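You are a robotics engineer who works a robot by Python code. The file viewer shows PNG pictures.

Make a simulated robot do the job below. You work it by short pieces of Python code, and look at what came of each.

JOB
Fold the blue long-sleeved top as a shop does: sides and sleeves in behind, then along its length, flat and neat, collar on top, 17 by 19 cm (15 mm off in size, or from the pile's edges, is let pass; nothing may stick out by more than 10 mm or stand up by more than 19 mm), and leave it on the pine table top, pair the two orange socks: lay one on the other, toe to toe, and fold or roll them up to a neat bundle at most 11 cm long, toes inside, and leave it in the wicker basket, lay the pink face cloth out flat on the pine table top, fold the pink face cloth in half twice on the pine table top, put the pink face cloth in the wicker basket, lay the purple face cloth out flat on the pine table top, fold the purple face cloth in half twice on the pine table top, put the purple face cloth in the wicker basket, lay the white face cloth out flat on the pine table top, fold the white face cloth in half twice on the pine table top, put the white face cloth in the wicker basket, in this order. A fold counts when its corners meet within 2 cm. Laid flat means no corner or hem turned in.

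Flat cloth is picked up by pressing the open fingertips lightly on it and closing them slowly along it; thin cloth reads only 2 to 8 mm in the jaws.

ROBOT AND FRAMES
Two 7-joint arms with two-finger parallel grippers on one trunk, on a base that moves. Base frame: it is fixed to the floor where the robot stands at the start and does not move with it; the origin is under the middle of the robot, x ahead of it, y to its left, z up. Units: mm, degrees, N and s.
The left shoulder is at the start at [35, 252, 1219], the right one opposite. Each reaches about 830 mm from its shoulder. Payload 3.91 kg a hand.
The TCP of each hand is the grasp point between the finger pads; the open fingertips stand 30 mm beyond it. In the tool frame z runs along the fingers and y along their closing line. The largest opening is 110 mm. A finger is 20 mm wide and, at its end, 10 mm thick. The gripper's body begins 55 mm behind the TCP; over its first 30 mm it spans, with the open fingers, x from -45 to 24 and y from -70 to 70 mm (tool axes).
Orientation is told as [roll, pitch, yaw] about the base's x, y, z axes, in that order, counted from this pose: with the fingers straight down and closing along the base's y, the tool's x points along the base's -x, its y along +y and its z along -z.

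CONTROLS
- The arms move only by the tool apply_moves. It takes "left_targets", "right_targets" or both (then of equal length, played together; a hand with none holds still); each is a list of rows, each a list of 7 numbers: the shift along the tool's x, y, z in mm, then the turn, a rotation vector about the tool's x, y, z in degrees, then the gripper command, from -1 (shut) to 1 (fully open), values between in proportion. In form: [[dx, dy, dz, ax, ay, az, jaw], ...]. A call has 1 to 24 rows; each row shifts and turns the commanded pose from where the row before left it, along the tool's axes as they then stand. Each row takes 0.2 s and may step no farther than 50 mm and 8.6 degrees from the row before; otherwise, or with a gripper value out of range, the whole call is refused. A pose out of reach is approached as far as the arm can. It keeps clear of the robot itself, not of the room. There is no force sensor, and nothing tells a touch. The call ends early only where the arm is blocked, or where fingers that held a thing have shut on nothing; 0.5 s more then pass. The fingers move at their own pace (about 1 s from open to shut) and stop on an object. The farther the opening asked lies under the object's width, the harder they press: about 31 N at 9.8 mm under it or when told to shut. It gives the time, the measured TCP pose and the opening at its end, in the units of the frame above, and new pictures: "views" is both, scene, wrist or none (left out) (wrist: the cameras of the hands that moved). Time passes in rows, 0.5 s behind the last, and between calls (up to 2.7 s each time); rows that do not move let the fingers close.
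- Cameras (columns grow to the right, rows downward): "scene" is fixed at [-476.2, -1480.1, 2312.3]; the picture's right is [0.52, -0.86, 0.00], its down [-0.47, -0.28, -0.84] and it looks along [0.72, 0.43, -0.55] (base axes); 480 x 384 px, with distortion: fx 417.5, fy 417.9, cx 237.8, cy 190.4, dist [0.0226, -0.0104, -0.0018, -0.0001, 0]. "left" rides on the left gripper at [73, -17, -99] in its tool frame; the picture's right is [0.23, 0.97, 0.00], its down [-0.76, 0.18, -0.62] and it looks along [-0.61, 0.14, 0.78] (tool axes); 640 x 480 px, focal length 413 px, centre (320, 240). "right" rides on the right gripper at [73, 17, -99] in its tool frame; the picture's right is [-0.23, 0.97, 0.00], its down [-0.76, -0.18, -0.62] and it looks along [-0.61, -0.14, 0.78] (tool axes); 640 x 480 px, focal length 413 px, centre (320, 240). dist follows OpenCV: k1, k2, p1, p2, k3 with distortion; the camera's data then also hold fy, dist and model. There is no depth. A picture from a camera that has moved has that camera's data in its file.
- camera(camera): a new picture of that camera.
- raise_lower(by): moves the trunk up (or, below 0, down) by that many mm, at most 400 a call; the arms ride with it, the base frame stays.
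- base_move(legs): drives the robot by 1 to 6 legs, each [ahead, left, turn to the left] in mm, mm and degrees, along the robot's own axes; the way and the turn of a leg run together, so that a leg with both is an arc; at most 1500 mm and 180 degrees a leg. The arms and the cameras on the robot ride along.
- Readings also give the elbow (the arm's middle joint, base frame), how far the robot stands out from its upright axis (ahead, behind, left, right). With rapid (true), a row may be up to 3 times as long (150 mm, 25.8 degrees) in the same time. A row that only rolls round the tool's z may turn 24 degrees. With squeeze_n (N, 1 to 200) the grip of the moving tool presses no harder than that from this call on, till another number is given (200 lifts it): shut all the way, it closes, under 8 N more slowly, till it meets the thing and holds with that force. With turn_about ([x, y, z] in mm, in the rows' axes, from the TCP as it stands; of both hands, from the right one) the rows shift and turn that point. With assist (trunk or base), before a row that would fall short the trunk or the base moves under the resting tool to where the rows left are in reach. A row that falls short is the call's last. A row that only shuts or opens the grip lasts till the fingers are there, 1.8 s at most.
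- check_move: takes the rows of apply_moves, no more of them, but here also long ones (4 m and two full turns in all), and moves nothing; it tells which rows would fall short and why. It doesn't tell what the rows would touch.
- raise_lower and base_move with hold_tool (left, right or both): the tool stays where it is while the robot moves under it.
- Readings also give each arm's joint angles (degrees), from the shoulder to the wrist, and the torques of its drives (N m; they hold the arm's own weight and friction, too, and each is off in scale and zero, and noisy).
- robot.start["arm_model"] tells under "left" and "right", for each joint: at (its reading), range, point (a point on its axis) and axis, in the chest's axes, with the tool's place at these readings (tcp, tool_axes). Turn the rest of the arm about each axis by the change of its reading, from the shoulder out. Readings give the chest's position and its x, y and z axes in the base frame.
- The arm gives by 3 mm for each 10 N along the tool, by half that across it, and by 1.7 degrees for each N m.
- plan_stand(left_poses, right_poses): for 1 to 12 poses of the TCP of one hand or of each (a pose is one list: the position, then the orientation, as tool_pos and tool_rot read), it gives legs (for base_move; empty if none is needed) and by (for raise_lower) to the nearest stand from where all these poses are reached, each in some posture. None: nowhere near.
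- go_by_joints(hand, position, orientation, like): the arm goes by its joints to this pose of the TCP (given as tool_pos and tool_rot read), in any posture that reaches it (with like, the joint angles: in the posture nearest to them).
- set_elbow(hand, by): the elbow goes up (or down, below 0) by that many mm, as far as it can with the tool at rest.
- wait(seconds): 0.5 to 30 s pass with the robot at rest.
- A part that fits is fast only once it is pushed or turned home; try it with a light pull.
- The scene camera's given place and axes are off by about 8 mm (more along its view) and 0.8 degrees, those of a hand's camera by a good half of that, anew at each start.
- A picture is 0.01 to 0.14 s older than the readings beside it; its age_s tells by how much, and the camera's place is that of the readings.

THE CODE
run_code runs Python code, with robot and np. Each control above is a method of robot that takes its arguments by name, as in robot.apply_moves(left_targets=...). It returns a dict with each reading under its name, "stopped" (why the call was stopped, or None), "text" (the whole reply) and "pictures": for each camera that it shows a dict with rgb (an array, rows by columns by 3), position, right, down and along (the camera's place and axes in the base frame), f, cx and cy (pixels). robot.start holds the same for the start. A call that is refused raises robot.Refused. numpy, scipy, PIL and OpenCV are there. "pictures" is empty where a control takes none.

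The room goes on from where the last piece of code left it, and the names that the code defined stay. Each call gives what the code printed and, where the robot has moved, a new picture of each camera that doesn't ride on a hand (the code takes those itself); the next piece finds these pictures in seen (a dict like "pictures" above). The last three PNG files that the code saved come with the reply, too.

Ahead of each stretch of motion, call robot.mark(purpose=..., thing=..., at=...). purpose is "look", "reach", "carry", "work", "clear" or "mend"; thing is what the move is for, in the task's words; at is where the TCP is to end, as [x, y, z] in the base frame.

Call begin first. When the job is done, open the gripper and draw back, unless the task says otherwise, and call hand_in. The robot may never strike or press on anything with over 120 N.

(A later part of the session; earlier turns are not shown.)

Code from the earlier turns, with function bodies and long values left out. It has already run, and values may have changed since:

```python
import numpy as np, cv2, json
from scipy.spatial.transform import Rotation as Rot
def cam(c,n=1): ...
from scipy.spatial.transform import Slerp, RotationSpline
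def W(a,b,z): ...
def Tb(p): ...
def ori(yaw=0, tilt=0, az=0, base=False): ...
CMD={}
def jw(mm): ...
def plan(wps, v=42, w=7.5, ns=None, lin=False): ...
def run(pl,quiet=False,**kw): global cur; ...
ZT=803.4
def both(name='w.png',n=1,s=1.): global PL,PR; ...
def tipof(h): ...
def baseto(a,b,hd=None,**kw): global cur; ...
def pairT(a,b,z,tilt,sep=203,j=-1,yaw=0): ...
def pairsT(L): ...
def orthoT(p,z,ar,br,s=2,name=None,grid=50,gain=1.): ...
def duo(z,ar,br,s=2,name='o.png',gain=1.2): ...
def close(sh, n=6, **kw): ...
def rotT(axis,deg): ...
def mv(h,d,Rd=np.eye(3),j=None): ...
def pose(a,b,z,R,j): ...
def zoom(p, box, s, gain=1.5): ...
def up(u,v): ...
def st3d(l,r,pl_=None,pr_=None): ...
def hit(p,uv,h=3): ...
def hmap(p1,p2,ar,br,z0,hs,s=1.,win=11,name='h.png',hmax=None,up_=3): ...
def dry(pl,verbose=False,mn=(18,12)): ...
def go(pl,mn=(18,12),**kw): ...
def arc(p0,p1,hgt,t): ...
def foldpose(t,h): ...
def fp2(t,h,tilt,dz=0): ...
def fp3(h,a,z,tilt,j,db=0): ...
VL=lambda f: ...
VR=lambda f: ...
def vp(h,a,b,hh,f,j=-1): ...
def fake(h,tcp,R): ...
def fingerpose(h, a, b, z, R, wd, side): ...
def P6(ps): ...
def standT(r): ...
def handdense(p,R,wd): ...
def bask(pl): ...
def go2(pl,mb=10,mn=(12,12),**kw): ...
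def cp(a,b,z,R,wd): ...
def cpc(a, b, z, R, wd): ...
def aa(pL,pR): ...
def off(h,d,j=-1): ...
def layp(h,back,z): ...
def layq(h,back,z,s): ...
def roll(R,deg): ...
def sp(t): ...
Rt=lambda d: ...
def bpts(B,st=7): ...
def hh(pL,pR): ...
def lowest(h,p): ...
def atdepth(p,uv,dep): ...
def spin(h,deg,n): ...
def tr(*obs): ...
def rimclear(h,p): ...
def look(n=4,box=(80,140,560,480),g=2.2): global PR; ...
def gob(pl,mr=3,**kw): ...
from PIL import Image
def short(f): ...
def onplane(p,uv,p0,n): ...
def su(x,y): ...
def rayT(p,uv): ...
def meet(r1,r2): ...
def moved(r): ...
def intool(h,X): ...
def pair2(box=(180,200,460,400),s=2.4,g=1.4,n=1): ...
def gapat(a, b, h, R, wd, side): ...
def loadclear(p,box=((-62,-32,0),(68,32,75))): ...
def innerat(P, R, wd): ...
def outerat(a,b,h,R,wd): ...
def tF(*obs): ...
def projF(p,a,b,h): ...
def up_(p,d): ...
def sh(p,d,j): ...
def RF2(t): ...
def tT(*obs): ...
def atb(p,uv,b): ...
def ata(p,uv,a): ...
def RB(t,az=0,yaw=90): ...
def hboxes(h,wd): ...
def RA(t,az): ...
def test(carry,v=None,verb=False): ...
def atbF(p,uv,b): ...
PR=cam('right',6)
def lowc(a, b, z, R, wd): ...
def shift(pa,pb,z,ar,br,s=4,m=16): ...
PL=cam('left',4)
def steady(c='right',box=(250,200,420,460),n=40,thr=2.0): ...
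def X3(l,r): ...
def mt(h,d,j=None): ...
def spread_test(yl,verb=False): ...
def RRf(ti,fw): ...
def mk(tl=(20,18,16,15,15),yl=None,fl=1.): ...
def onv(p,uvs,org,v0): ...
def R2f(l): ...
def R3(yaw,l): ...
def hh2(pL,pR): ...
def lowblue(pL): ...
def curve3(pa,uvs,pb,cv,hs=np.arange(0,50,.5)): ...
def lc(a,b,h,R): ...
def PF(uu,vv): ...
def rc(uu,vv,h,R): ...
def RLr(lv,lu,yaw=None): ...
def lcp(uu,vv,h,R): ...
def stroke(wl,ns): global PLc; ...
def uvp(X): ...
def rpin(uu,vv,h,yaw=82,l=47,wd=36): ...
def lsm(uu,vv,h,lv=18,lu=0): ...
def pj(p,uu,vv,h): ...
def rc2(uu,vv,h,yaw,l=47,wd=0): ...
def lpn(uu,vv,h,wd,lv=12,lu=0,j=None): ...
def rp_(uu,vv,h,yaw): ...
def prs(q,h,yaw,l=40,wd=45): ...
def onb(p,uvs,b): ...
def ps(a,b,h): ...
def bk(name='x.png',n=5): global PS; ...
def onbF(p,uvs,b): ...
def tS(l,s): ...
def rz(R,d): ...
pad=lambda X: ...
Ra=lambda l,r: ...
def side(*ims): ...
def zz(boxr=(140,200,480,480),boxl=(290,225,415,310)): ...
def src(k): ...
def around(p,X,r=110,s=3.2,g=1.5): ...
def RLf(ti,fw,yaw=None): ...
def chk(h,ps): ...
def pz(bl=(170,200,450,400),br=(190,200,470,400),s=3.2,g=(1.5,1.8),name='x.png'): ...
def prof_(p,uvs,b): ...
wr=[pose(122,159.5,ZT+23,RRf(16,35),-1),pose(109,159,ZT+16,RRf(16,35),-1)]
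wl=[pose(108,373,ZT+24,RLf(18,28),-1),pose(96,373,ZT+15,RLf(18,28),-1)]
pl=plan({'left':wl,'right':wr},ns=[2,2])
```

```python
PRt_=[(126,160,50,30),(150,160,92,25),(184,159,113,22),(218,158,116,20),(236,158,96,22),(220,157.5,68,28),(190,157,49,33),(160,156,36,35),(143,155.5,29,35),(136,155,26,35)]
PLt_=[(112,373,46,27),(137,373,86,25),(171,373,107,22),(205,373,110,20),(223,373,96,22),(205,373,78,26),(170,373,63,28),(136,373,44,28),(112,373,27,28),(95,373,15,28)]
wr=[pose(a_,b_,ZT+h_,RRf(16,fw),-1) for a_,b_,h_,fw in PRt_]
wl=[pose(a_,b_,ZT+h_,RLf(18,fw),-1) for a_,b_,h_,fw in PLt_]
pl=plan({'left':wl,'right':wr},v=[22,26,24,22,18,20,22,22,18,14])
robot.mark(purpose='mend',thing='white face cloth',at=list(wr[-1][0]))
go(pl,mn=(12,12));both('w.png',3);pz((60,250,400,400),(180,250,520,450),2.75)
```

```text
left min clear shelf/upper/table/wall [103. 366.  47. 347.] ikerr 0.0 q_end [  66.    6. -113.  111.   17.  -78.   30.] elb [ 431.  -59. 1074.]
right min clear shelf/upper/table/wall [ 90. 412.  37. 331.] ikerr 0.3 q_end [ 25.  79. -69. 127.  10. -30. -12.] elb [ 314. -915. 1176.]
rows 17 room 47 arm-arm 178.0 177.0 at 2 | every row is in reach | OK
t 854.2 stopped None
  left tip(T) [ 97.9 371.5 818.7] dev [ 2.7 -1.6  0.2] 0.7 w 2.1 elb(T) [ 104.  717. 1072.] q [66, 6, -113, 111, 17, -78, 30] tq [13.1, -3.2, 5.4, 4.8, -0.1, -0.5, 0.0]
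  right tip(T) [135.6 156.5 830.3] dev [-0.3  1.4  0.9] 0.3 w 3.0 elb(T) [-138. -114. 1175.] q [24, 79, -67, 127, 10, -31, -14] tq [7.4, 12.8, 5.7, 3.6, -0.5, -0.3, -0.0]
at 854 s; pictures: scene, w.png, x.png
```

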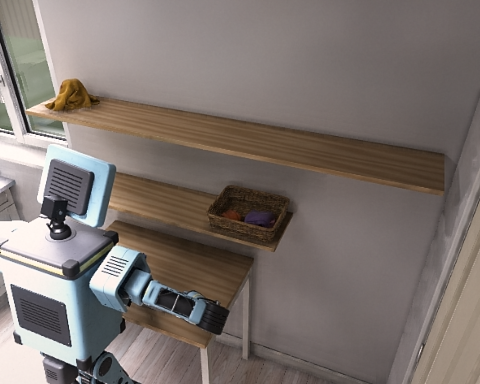

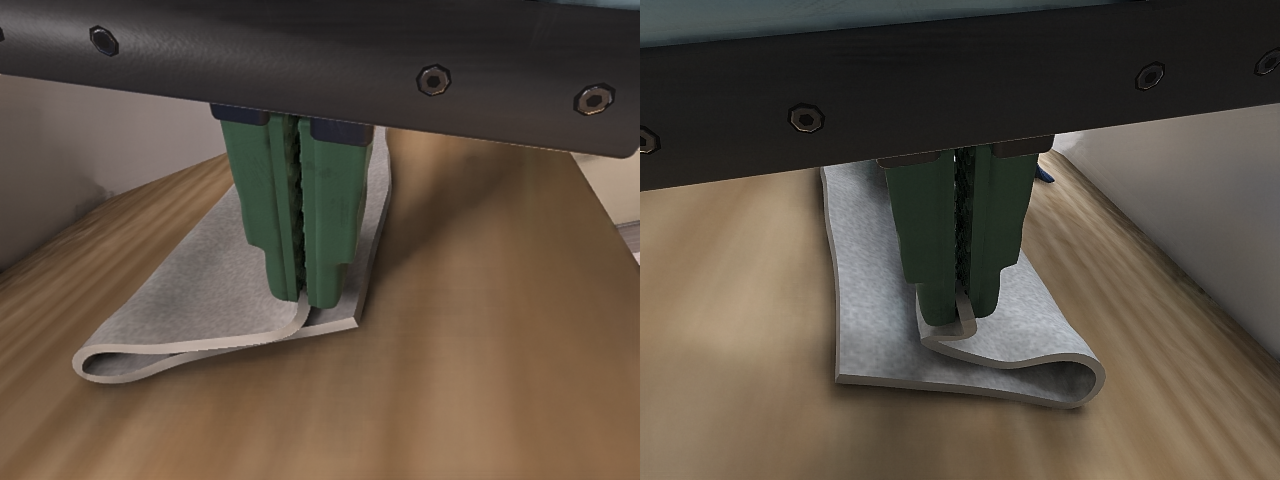

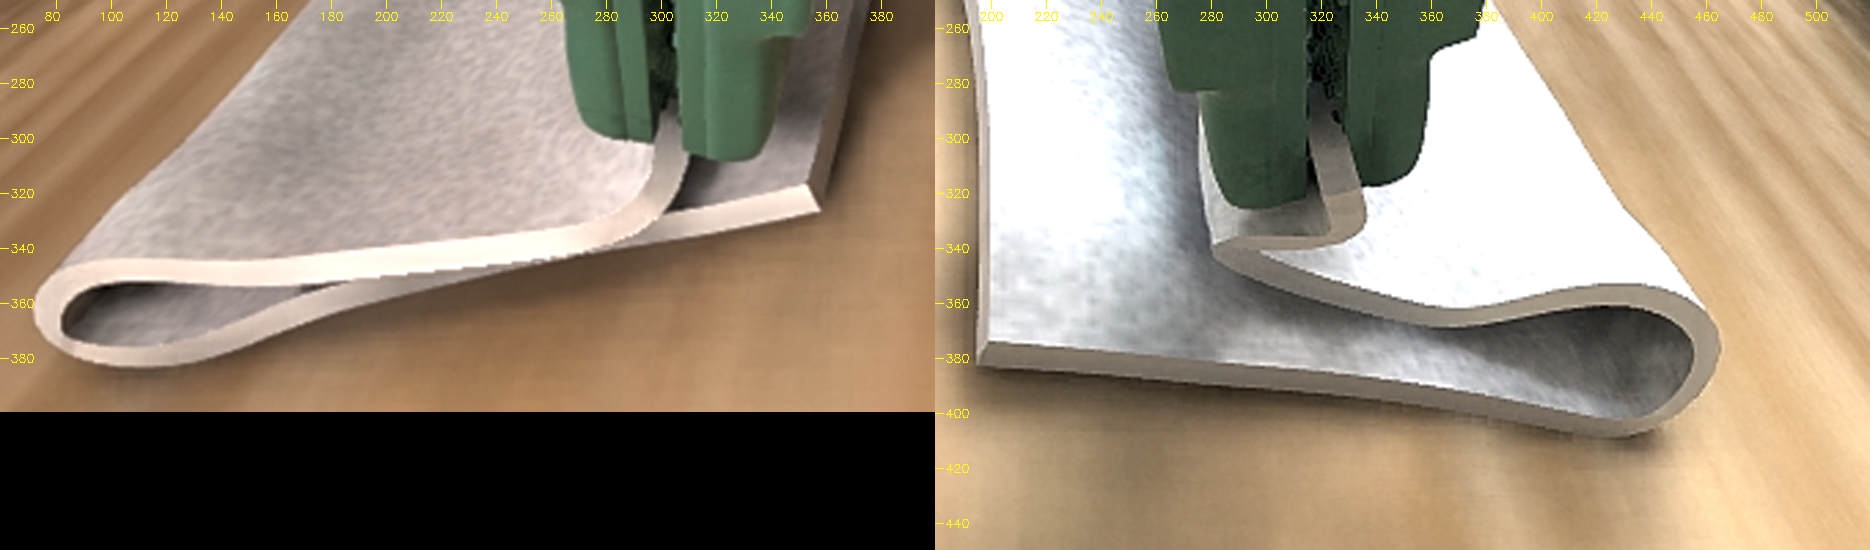

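```python
print('NL',hit(PL,[(352,317)],4),hit(PL,[(357,326)],0),'NR',hit(PR,[(199,374)],4),hit(PR,[(195,382)],0))
print('L top edge',hit(PL,[(280,330),(220,338),(160,343)],9).tolist(),'bottom',hit(PL,[(300,336),(200,358),(120,383)],0).tolist())
print('R bottom',hit(PR,[(280,389),(360,397),(430,409)],0).tolist())
for uv,b_ in [((430,405),143),((452,392),144),((461,375),145),((448,359),146),((420,357),147),((370,365),148),((320,357),148),((288,342),148)]:
    print(uv,onb(PR,[uv],b_),onb(PR,[uv],b_+3))
print(onb(PL,[(120,379),(88,375),(77,363),(88,349),(120,349)],391))
```

```text
NL [[ 83.8 380.1]] [[ 83.5 380.4]] NR [[105.5 133.1]] [[105.9 133.3]]
L top edge [[107.3, 387.4], [133.9, 387.0], [166.7, 384.7]] bottom [[105.7, 381.5], [150.1, 386.5], [188.5, 395.5]]
R bottom [[135.7, 137.5], [171.5, 142.0], [209.8, 144.1]]
(430, 405) [[206.0, 143.0, 3.0]] [[211.0, 146.0, 0.0]]
(452, 392) [[212.0, 144.0, 13.0]] [[216.0, 147.0, 10.0]]
(461, 375) [[209.0, 145.0, 22.0]] [[213.0, 148.0, 19.0]]
(448, 359) [[198.0, 146.0, 27.0]] [[202.0, 149.0, 25.0]]
(420, 357) [[187.0, 147.0, 23.0]] [[190.0, 150.0, 21.0]]
(370, 365) [[170.0, 148.0, 12.0]] [[173.0, 151.0, 9.0]]
(320, 357) [[149.0, 148.0, 9.0]] [[151.0, 151.0, 6.0]]
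(288, 342) [[134.0, 148.0, 12.0]] [[136.0, 151.0, 9.0]]
[[195.0, 391.0, -2.0], [212.0, 391.0, 2.0], [212.0, 391.0, 10.0], [198.0, 391.0, 17.0], [180.0, 391.0, 14.0]]
at 854 s; pictures: none, as the robot has not moved
```

```python
wl=[pose(89,372,ZT+15,RLf(18,28),-1),pose(77,372,ZT+20,RLf(18,27),jw(26)),pose(72,373,ZT+27,RLf(18,24),jw(28)),pose(70,378,ZT+54,RLf(17,20),jw(30))]
wr=[pose(134,155,ZT+26,RRf(16,35),-1),pose(123,155,ZT+32,RRf(16,33),jw(26)),pose(114,154,ZT+42,RRf(15,29),jw(28)),pose(112,150,ZT+62,RRf(14,22),jw(32))]
pl=plan({'left':wl,'right':wr},ns=[2,4,2,2])
robot.mark(purpose='clear',thing='white face cloth',at=list(wr[-1][0]))
go(pl,mn=(12,12));both('w.png',3);duo(ZT+8,(50,270),(100,420),2.6,gain=1.15)
```

```text
left min clear shelf/upper/table/wall [145. 443.  47. 428.] ikerr 0.2 q_end [  68.    7. -107.  118.   29.  -82.   28.] elb [ 439.  -51. 1088.]
right min clear shelf/upper/table/wall [219. 496.  47. 451.] ikerr 0.1 q_end [ 33.  84. -67. 134.  41. -42. -30.] elb [ 315. -922. 1205.]
rows 10 room 47 arm-arm 184.0 184.0 at 2 | every row is in reach | OK
t 856.6 stopped None
  left tip(T) [ 73.  377.3 858.1] dev [ 2.8 -0.8  0.6] 0.5 w 29.1 elb(T) [ 114.  722. 1089.] q [69, 7, -107, 118, 29, -82, 29] tq [13.7, -4.0, 6.6, 4.6, -0.4, -0.0, 0.1]
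  right tip(T) [111.8 150.5 865.9] dev [-0.3  0.4  0.4] 0.3 w 31.8 elb(T) [-137. -120. 1206.] q [32, 84, -67, 134, 41, -42, -30] tq [7.0, 11.4, 5.8, 4.2, -0.2, 0.4, 0.0]
at 857 s; pictures: scene, w.png, o.png
```

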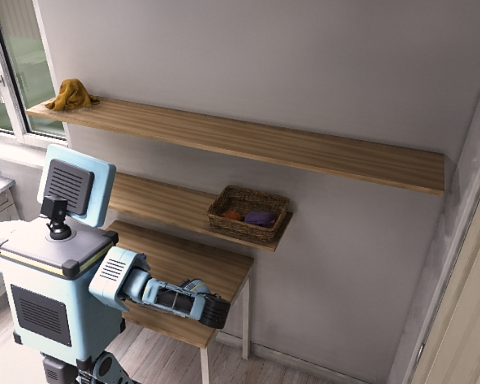

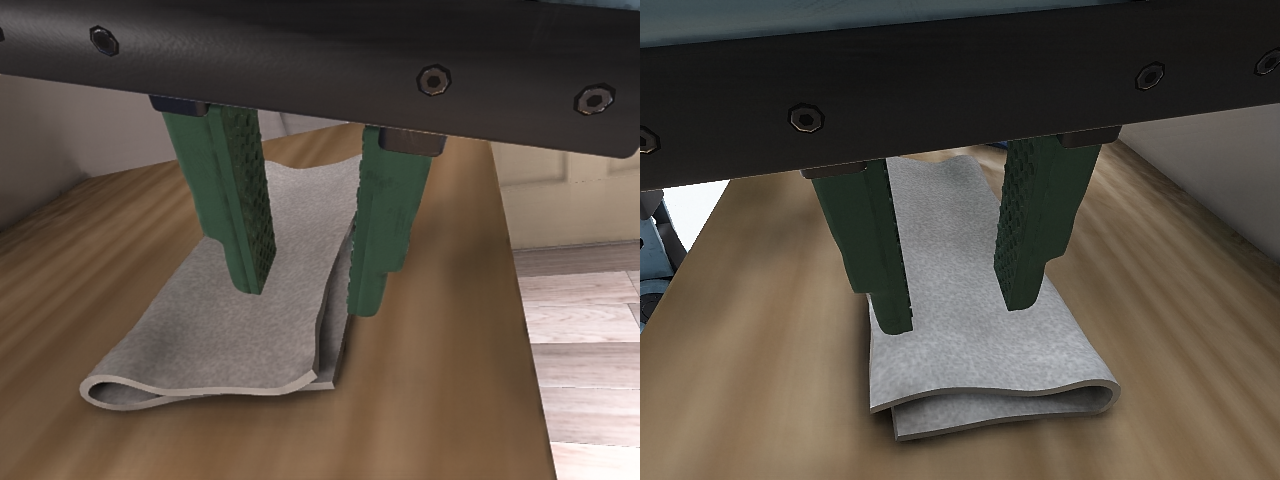

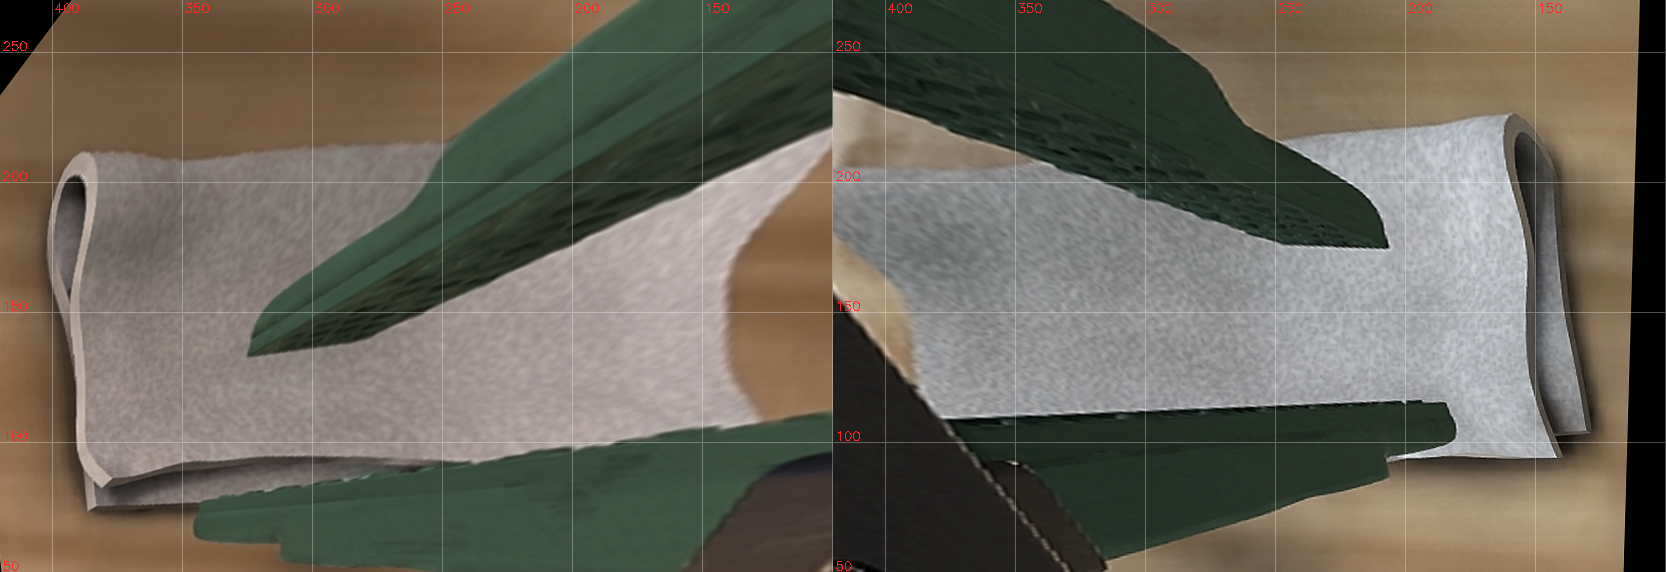

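```python
both('w.png',6);pz((60,330,360,430),(200,350,500,450),3.1,(1.5,1.5))
print('NL',hit(PL,[(331,383)],4),hit(PL,[(333,388)],0),'FL',[hit(PL,[(316,375)],h_).tolist() for h_ in (8,12,16)])
print('NR',hit(PR,[(258,436)],4),hit(PR,[(256,441)],0),'FR',[hit(PR,[(231,410)],h_).tolist() for h_ in (4,7,10)])
print('R top',[hit(PR,[(300,389),(345,387),(385,391)],h_).tolist() for h_ in (8,12)],'R bot',hit(PR,[(320,431),(385,421),(450,414)],0).tolist())
print('L top',hit(PL,[(280,389),(220,389),(170,390)],8).tolist(),'L bot',hit(PL,[(280,395),(180,402),(115,410)],0).tolist())
```

```text
NL [[ 77.5 380.8]] [[ 77.8 380.2]] FL [[[83.2, 380.2]], [[81.1, 383.4]], [[79.0, 386.7]]]
NR [[105.9 132.6]] [[106.1 132.8]] FR [[[95.5, 143.4]], [[94.9, 141.5]], [[94.2, 139.6]]]
R top [[[124.8, 151.7], [146.9, 153.8], [167.4, 152.7]], [[123.1, 148.8], [144.6, 150.9], [164.5, 149.8]]] R bot [[134.2, 137.2], [167.5, 142.4], [206.2, 146.9]]
L top [[97.3, 387.7], [126.3, 388.9], [152.8, 390.4]] L bot [[101.3, 384.7], [151.2, 390.8], [186.2, 397.1]]
at 857 s; pictures: w.png, x.png
```

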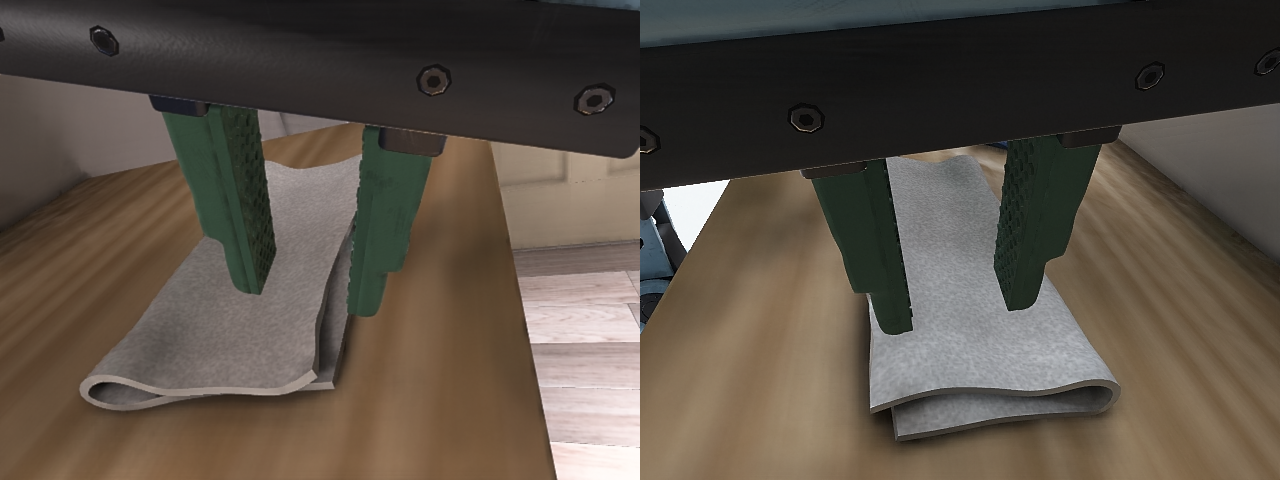

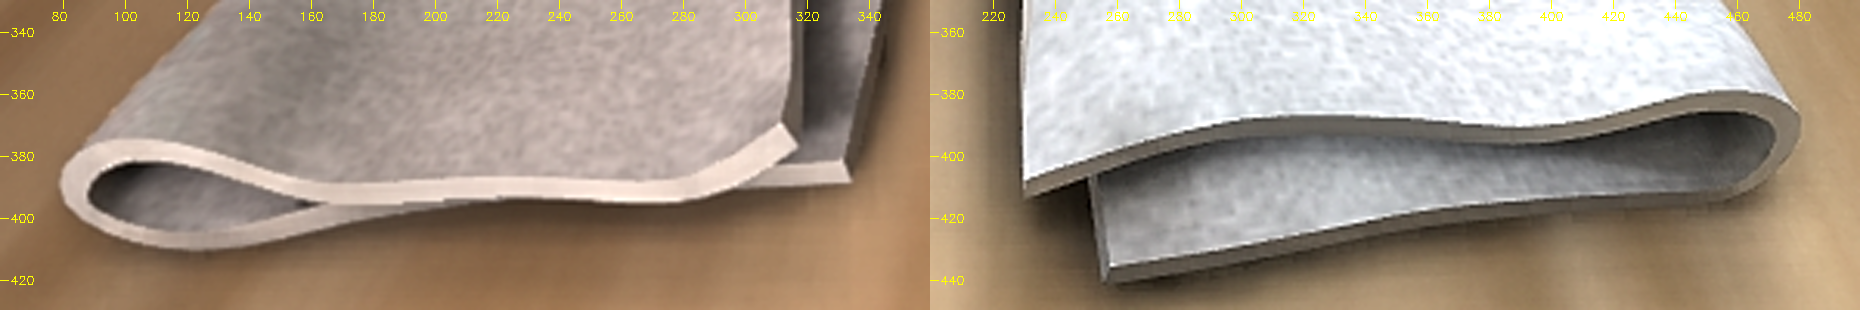

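```python
th=6.5;u=np.array([np.cos(np.radians(th)),np.sin(np.radians(th))]);v=np.array([-u[1],u[0]]);U=np.r_[u,0];V=np.r_[v,0]
NLc=np.array([77.7,380.5]);NRc=np.array([106,132.7])
def camfor(h,p):
    s=-1 if h=='left' else 1
    R=p[1];return dict(position=p[0]+R@np.array([73,17*s,-99.]),right=R@np.array([-0.23*s,0.97,0]),down=R@np.array([-0.76,-0.18*s,-0.62]),along=R@np.array([-0.61,-0.14*s,0.78]))
def seeuv(h,p,pts):
    c=camfor(h,p);o=[]
    for X in pts:
        d=W(*X)-c['position'];z=d@c['along'];o.append([round(639-(320+413*d@c['right']/z)),round(479-(240+413*d@c['down']/z))])
    return o
pts=[(78,381,ZT+10),(200,398,ZT+15),(90,262,ZT+15)]
endR=pose(135,372,ZT+22,R2f(-28),-1)
for p_ in [pose(40,560,ZT+100,ori(-50,10,-60),jw(60)),pose(50,575,ZT+100,ori(-70,15,-70),jw(60)),pose(30,560,ZT+90,ori(-55,18,-70),jw(32)),pose(60,590,ZT+90,ori(-85,22,-90),jw(70))]:
    print(seeuv('left',p_,pts),hh(p_,endR),lowblue(p_))
```

```text
[[467, 240], [349, 166], [539, 181]] 15 None
[[410, 227], [282, 185], [444, 167]] 33 None
[[426, 247], [311, 180], [486, 198]] 39 None
[[358, 228], [225, 199], [371, 176]] 59 None
at 857 s; pictures: none, as the robot has not moved
```

```python
g2=np.array([156.,160.])
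pR=cpc(*g2,ZT-0.8,R2f(5.5),50);hR=up_(pR,(0,-2,30))
Rm=Slerp([0,1],Rot.from_matrix([CMD['right'][1],pR[1]]))(0.55).as_matrix()
wr=[pose(135,154,ZT+56,Rm,jw(42)),hR]
wl=[pose(68,490,ZT+80,ori(-87,22,-70),jw(60)),pose(70,600,ZT+90,ori(-85,22,-90),jw(90))]
pl=plan({'left':wl,'right':wr},w=8.2)
robot.mark(purpose='reach',thing='white face cloth',at=list(pR[0]))
go(pl,mn=(12,12));both('w.png',3);duo(ZT+8,(50,270),(100,420),2.6,gain=1.15)
```

```text
left min clear shelf/upper/table/wall [142. 405. 102. 427.] ikerr 0.0 q_end [  80.   57. -107.  137.   61.  -54.   -0.] elb [ 310.  184. 1185.]
right min clear shelf/upper/table/wall [123. 465. 107. 393.] ikerr 0.0 q_end [ 39.  61. -56. 115.  63. -79.  41.] elb [ 380. -861. 1109.]
rows 12 room 110 arm-arm 191.0 196.0 at 0 | every row is in reach | OK
t 859.5 stopped None
  left tip(T) [ 71.4 599.1 893.8] dev [ 1.1 -0.8  0.4] 0.7 w 90.0 elb(T) [  22.  973. 1187.] q [80, 56, -108, 137, 60, -54, 1] tq [12.9, 0.9, 5.8, 4.7, -0.0, 0.3, 0.2]
  right tip(T) [156.1 158.7 835.8] dev [0.2 0.6 0.1] 0.3 w 48.9 elb(T) [ -60.  -71. 1113.] q [41, 61, -59, 115, 64, -78, 41] tq [12.6, 8.4, 7.0, 3.8, 0.0, -0.1, -0.0]
at 859 s; pictures: scene, w.png, o.png
```

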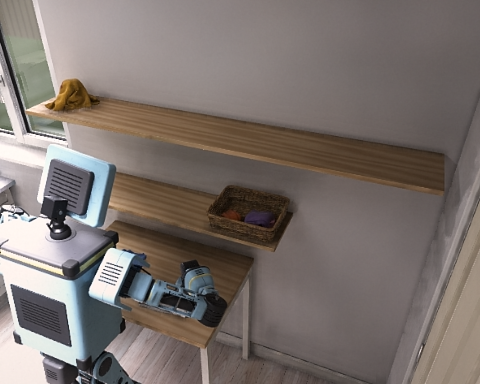

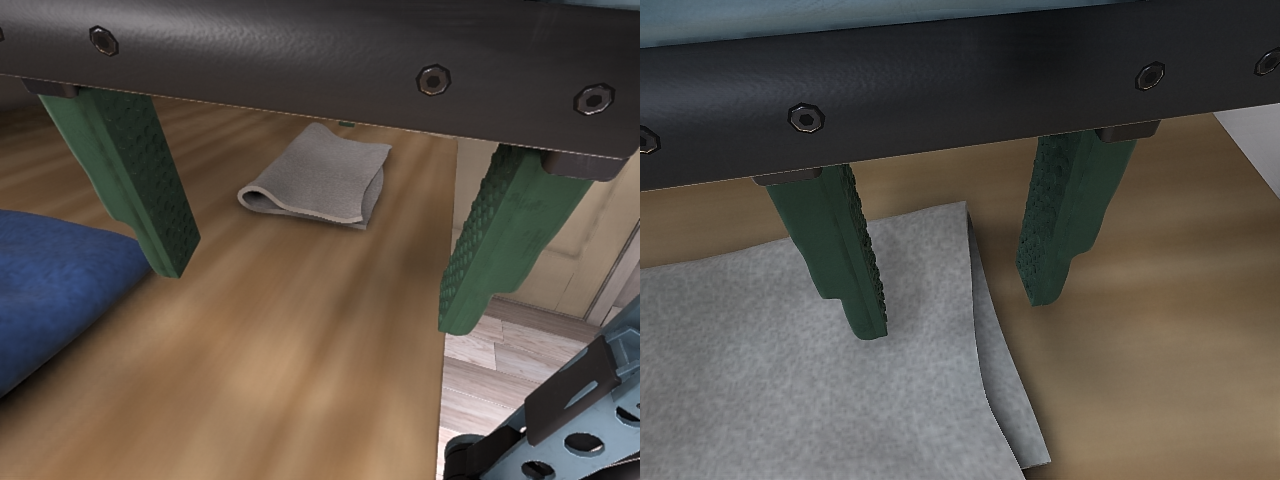

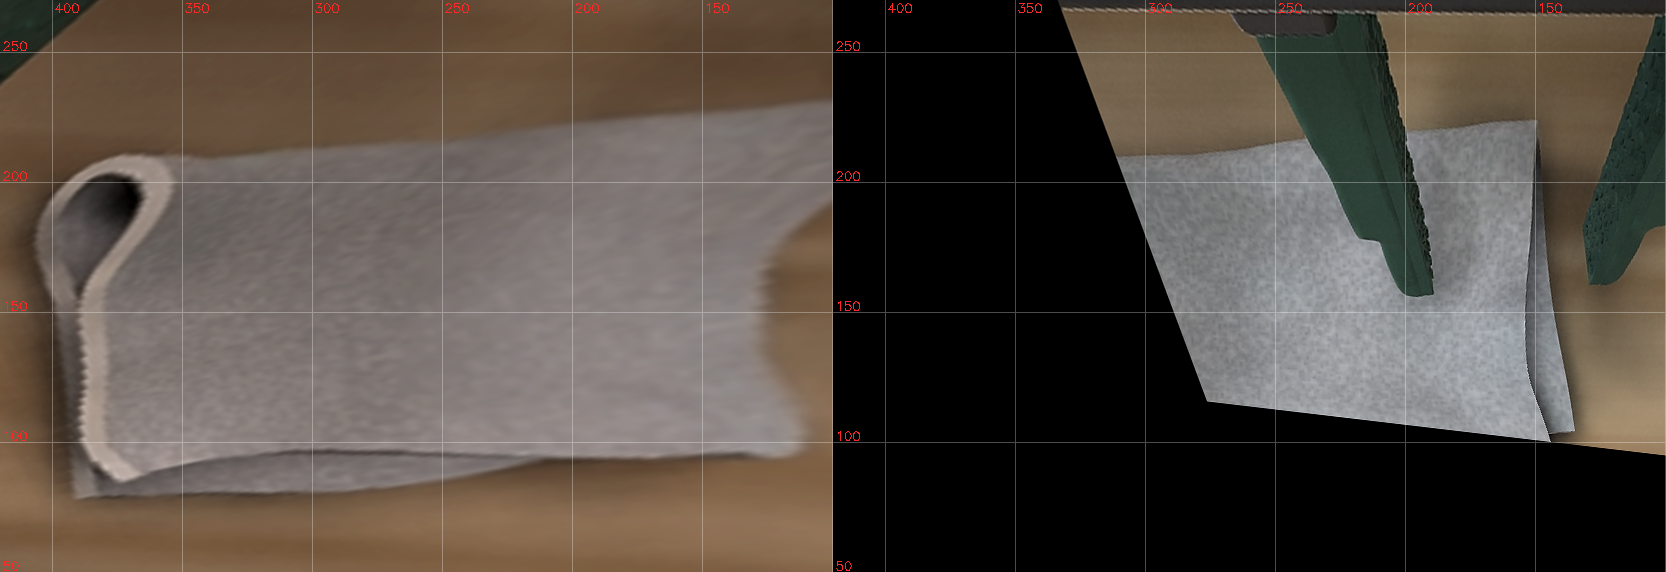

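```python
g2=np.array([156.,162.])
pR=cpc(*g2,ZT-1.2,R2f(5.5),50)
go(plan({'right':[up_(pR,(0,0,8)),pR]},ns=[2,2]),mn=(12,12))
p0=cam('right')
def clo(wd,l,z=-1.2): return cpc(*(g2+(50-wd)/2*v),ZT+z,R2f(l),wd)
robot.mark(purpose='reach',thing='white face cloth',at=list(clo(5,14)[0]))
go(plan({'right':[clo(26,10)]},ns=[5],lin=True),mn=(12,12));both('w.png',2)
Image.fromarray(side(zoom(p0,(160,180,480,480),2.8,1.4),zoom(PR,(160,180,480,480),2.8,1.4))).save('x.png')
```

```text
right min clear shelf/upper/table/wall [123. 467.  80. 393.] ikerr 0.2 q_end [ 39.  59. -60. 111.  60. -75.  40.] elb [ 383. -855. 1100.]
rows 4 room 80 arm-arm 379.0 373.0 at 4 | every row is in reach | OK
t 860.7 stopped None
  left tip(T) [ 71.5 598.7 893.8] dev [ 1.2 -1.2  0.4] 0.7 w 90.0 elb(T) [  23.  973. 1187.] q [80, 56, -108, 137, 60, -54, 1] tq [12.2, 1.0, 5.5, 4.5, 0.0, 0.3, 0.1]
  right tip(T) [155.8 161.8 805.7] dev [-0.1 -0.3  0.4] 0.2 w 48.6 elb(T) [ -60.  -64. 1100.] q [39, 59, -60, 111, 60, -75, 40] tq [11.8, 8.2, 6.6, 4.0, -0.0, 0.2, -0.0]
right min clear shelf/upper/table/wall [138. 493.  74. 392.] ikerr 0.0 q_end [ 38.  59. -59. 111.  64. -72.  38.] elb [ 380. -856. 1099.]
rows 5 room 74 arm-arm 373.0 369.0 at 5 | every row is in reach | OK
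t 861.9 stopped None
  left tip(T) [ 71.5 598.7 893.7] dev [ 1.3 -1.3  0.3] 0.7 w 90.0 elb(T) [  23.  973. 1187.] q [80, 56, -108, 137, 60, -54, 1] tq [12.5, 1.5, 5.6, 4.6, -0.0, 0.3, 0.1]
  right tip(T) [154.7 173.6 806.5] dev [ 0.2 -0.4  0.6] 0.2 w 25.8 elb(T) [ -63.  -64. 1099.] q [38, 59, -59, 111, 64, -73, 38] tq [11.4, 8.9, 7.0, 4.2, 0.2, 0.2, 0.0]
at 862 s; pictures: scene, w.png, x.png
```

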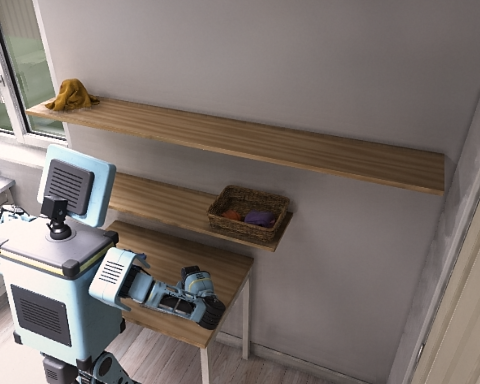

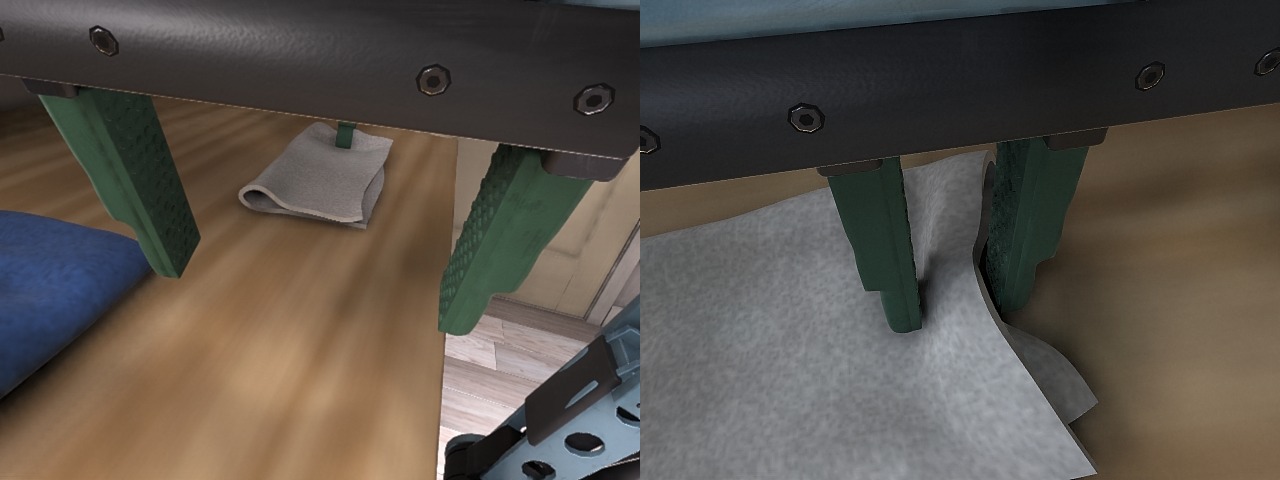

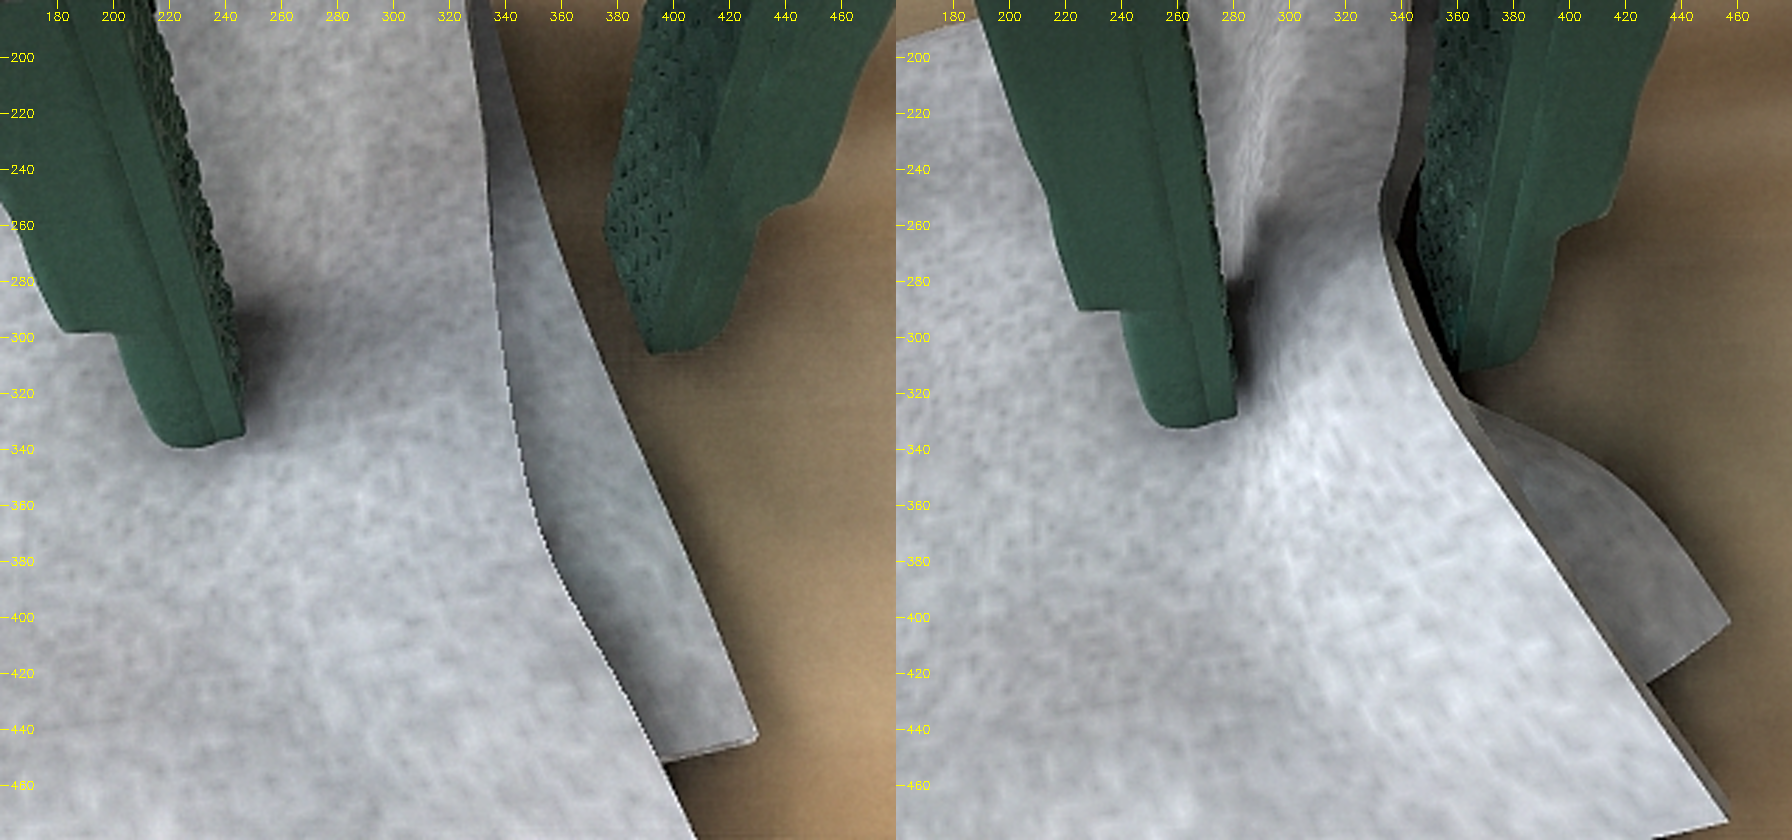

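```python
both('w.png',8)
Image.fromarray(side(zoom(PL,(280,105,410,240),6,1.6),zoom(PR,(230,130,470,480),2.6,1.6))).save('x.png')
print(hit(PR,[(457,402),(427,423),(365,322)],3).tolist(),hit(p0,[(430,443),(397,452)],3).tolist())
print([hit(PR,[(456,472)],h_).tolist() for h_ in (6,12,18,24)],tT((PR,(456,472)),(PL,(392,140))))
print(tT((PR,(345,152)),(PL,(322,122))))
```

```text
[[112.7, 136.1], [108.4, 145.9], [142.0, 158.0]] [[100.7, 142.4], [99.6, 152.3]]
[[[95.2, 141.9]], [[94.6, 142.6]], [[94.0, 143.4]], [[93.4, 144.1]]] (array([ 93.5, 144. ,  23.3]), [0.0, 0.0])
(array([193.3, 153.9,  32.3]), [0.2, 0.2])
at 862 s; pictures: w.png, x.png
```

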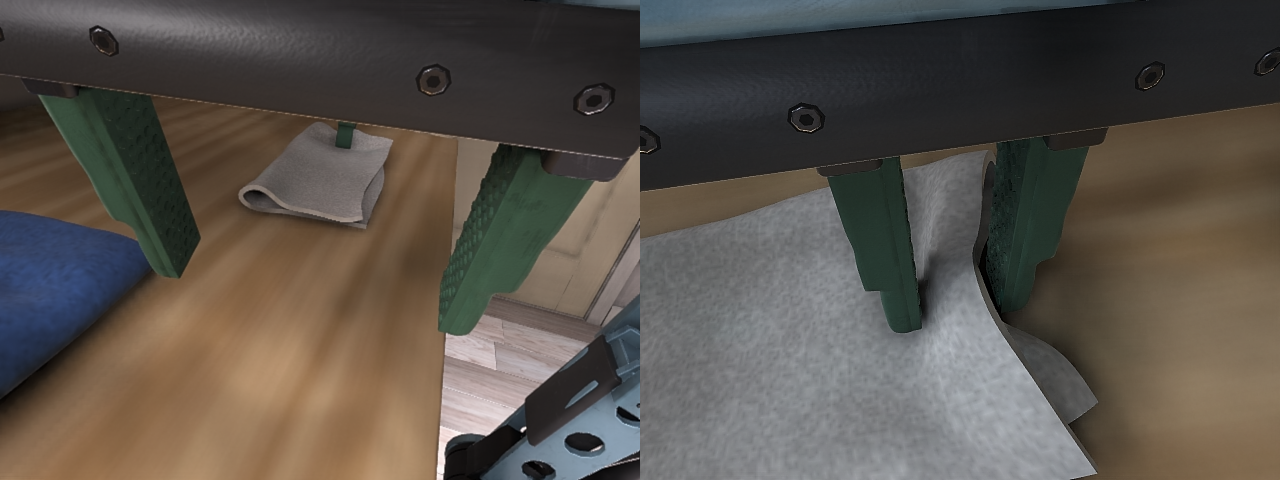

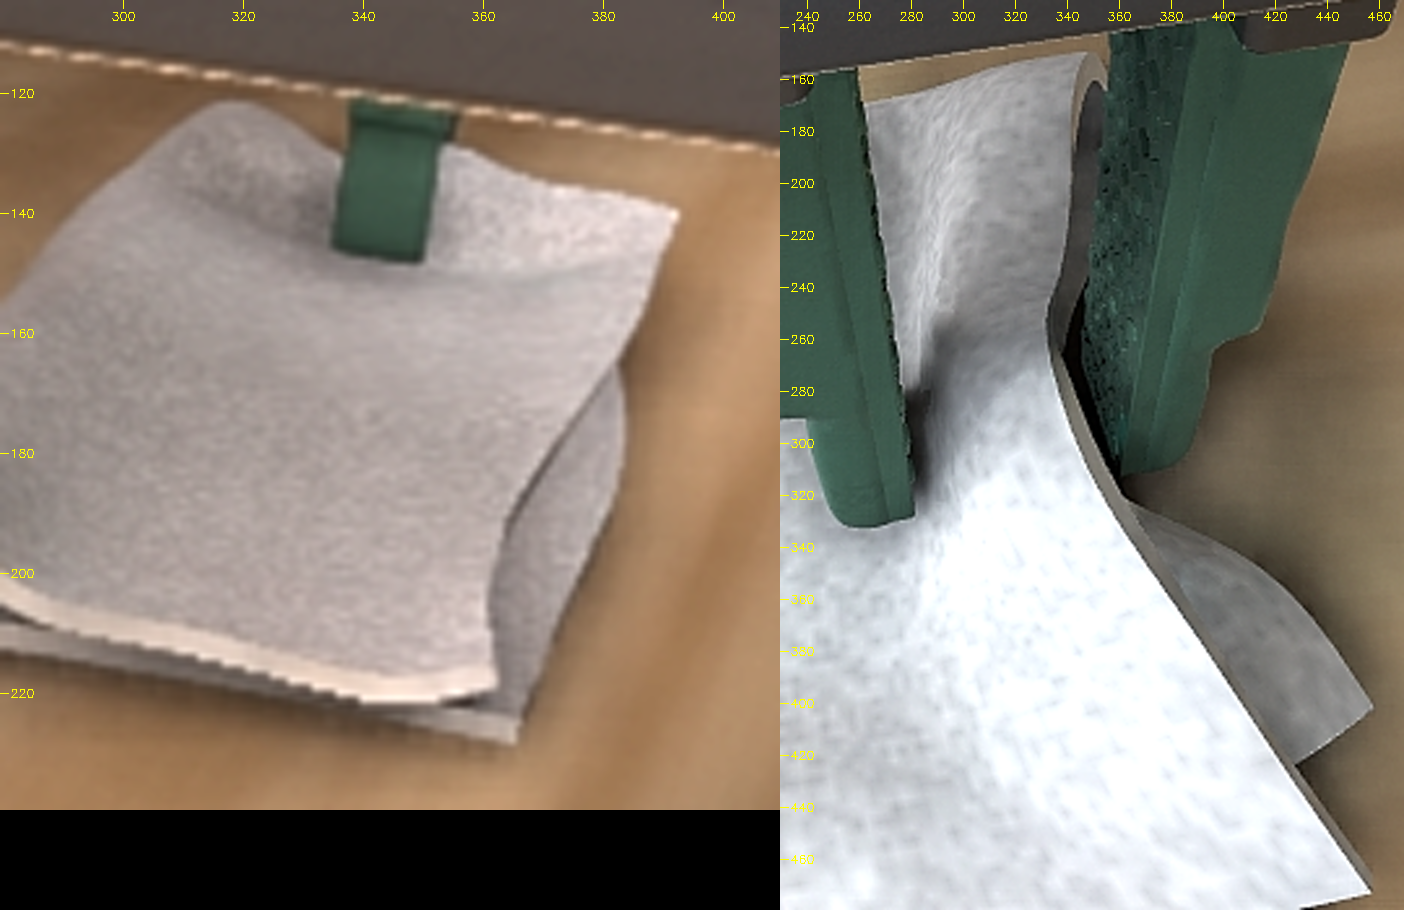

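```python
e_=clo(7,13,-0.5);e_=(e_[0],e_[1],-1)
run(plan({'right':[e_,e_]},ns=[5,1],lin=True))
p1=cam('right')
s2=Tb(tipof('right'))[:2];print(s2)
wr=[pose(*(s2+3*v),ZT+22,R2f(6),-1),pose(*(s2+18*v),ZT+46,R2f(-4),-1)]
robot.mark(purpose='work',thing='white face cloth',at=list(pose(135,365,ZT+24,R2f(-28),-1)[0]))
go(plan({'right':wr},ns=[2,2]),mn=(12,12));both('w.png',2)
Image.fromarray(side(zoom(p1,(160,180,480,480),2.8,1.4),zoom(PR,(160,180,480,480),2.8,1.4))).save('x.png')
```

```text
t 863.5 stopped None
  left tip(T) [ 71.3 598.6 893.6] dev [ 1.  -1.3  0.2] 0.7 w 90.0 elb(T) [  22.  972. 1187.] q [80, 56, -108, 136, 60, -54, 1] tq [12.9, 1.5, 5.7, 4.7, -0.0, 0.3, 0.1]
  right tip(T) [153.7 183.1 806.9] dev [ 0.1 -0.3  1.4] 0.2 w 8.4 elb(T) [ -63.  -64. 1101.] q [38, 59, -60, 110, 67, -70, 37] tq [11.4, 8.6, 6.6, 4.3, 0.1, 0.2, 0.0]
[153.57 183.36]
right min clear shelf/upper/table/wall [125. 457.  69. 392.] ikerr 0.0 q_end [ 46.  52. -65. 119.  54. -92.  54.] elb [ 415. -824. 1091.]
rows 4 room 84 arm-arm 364.0 313.0 at 4 | every row is in reach | OK
t 864.9 stopped None
  left tip(T) [ 71.6 598.7 893.8] dev [ 1.4 -1.3  0.4] 0.7 w 90.0 elb(T) [  22.  972. 1188.] q [80, 56, -108, 136, 60, -54, 1] tq [12.2, 1.3, 5.6, 4.5, 0.0, 0.4, 0.1]
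  right tip(T) [151.1 200.9 850.5] dev [-0.5 -0.5  1.1] 0.3 w 8.4 elb(T) [ -25.  -39. 1091.] q [46, 52, -64, 120, 54, -92, 54] tq [13.1, 6.2, 6.8, 4.6, 0.0, -0.0, -0.0]
at 865 s; pictures: scene, w.png, x.png
```

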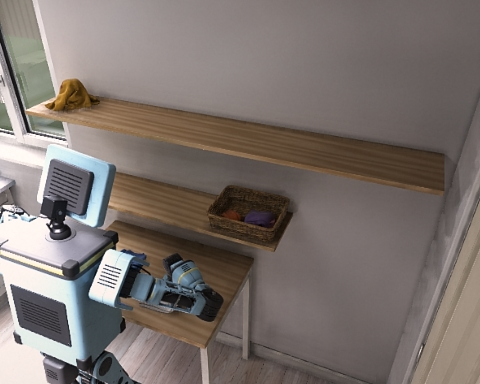

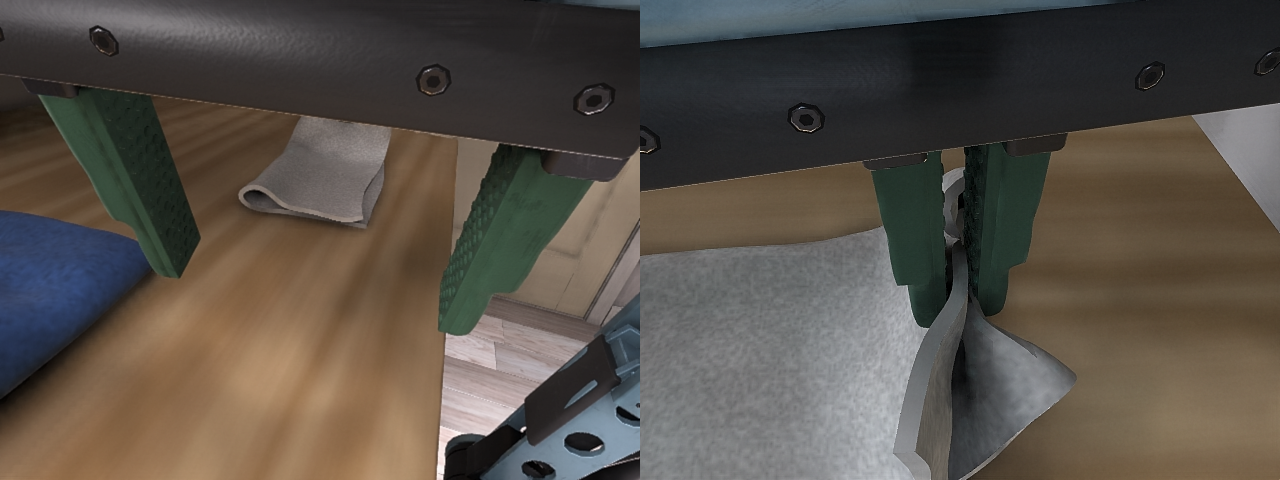

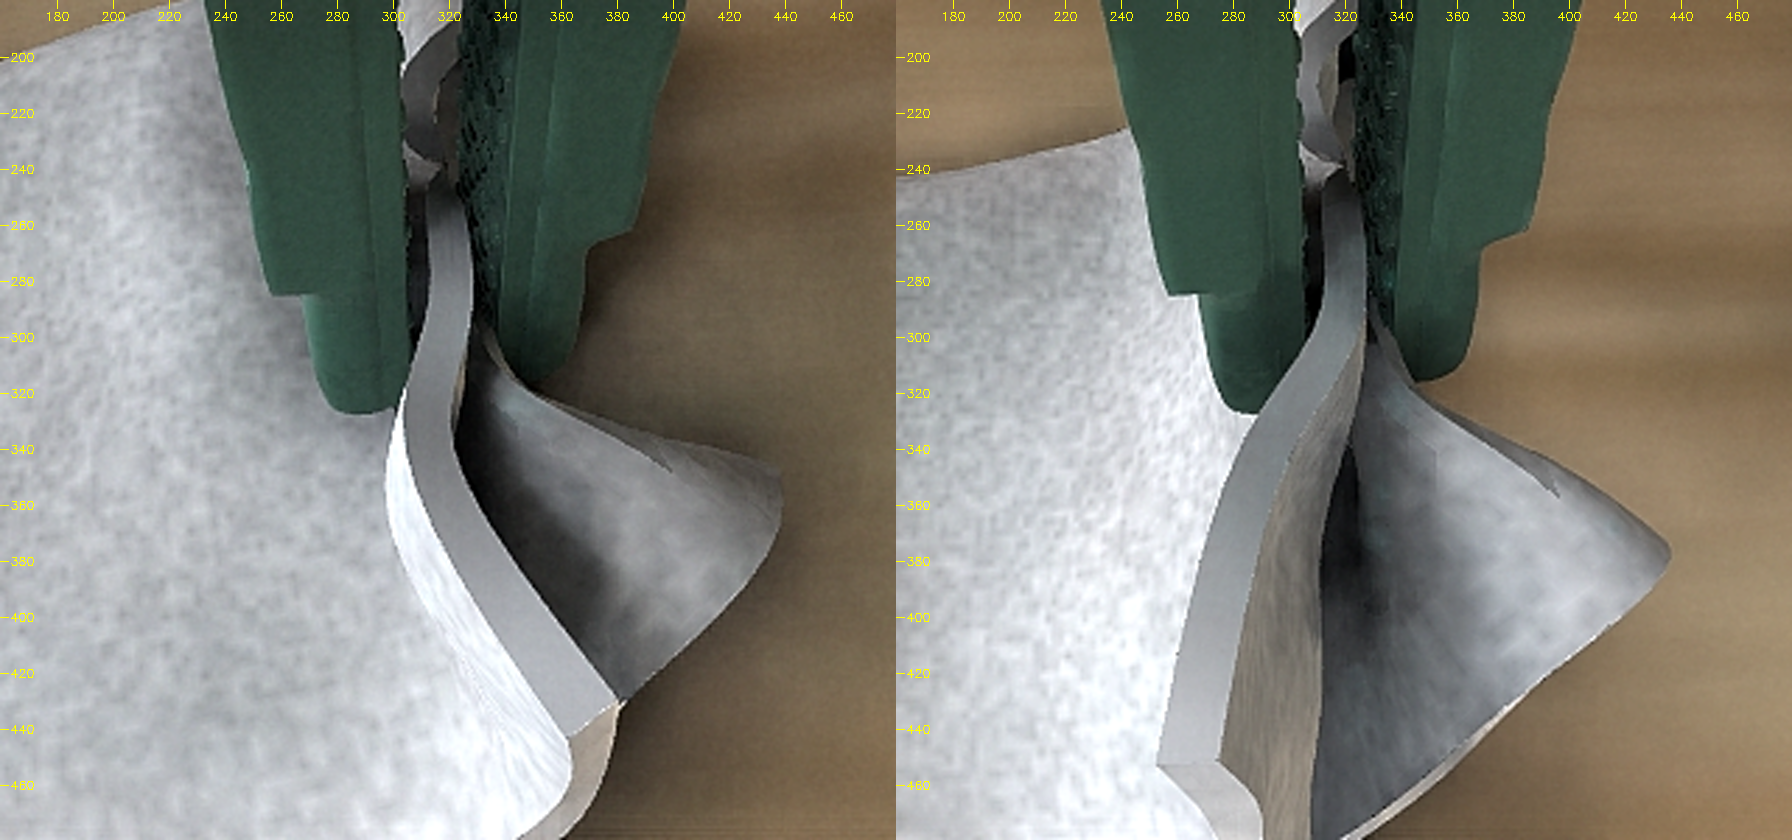

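```python
e2=NLc+58*u-50*v;print(e2)
prof2=[(0.26,61,-12),(0.45,69,-20),(0.65,63,-26),(0.84,44,-30)]
wr=[pose(*(s2+(e2-s2)*f_),ZT+h_,R2f(l_),-1) for f_,h_,l_ in prof2]
pl=plan({'right':wr},v=[22,22,22,20])
go(pl,mn=(12,12));both('w.png',3)
Image.fromarray(side(zoom(PL,(220,105,410,245),5,1.6),zoom(PR,(100,170,520,480),2.25,1.5))).save('x.png')
```

```text
[140.99 337.39]
right min clear shelf/upper/table/wall [125. 448.  83. 400.] ikerr 0.1 q_end [  64.   21.  -93.  106.   51. -115.   80.] elb [ 507. -652. 1079.]
rows 7 room 83 arm-arm 313.0 130.0 at 7 | every row is in reach | OK
t 866.8 stopped None
  left tip(T) [ 71.5 598.7 893.6] dev [ 1.3 -1.3  0.2] 0.7 w 90.0 elb(T) [  23.  973. 1187.] q [80, 56, -108, 137, 60, -54, 1] tq [12.8, 1.9, 5.9, 4.9, -0.0, 0.3, 0.1]
  right tip(T) [142.2 312.9 847.8] dev [-0.7  0.1  0.4] 0.2 w 8.1 elb(T) [ 103.  119. 1094.] q [68, 20, -97, 107, 54, -112, 83] tq [16.7, 0.5, 6.9, 3.8, -0.1, -0.4, -0.0]
at 867 s; pictures: scene, w.png, x.png
```

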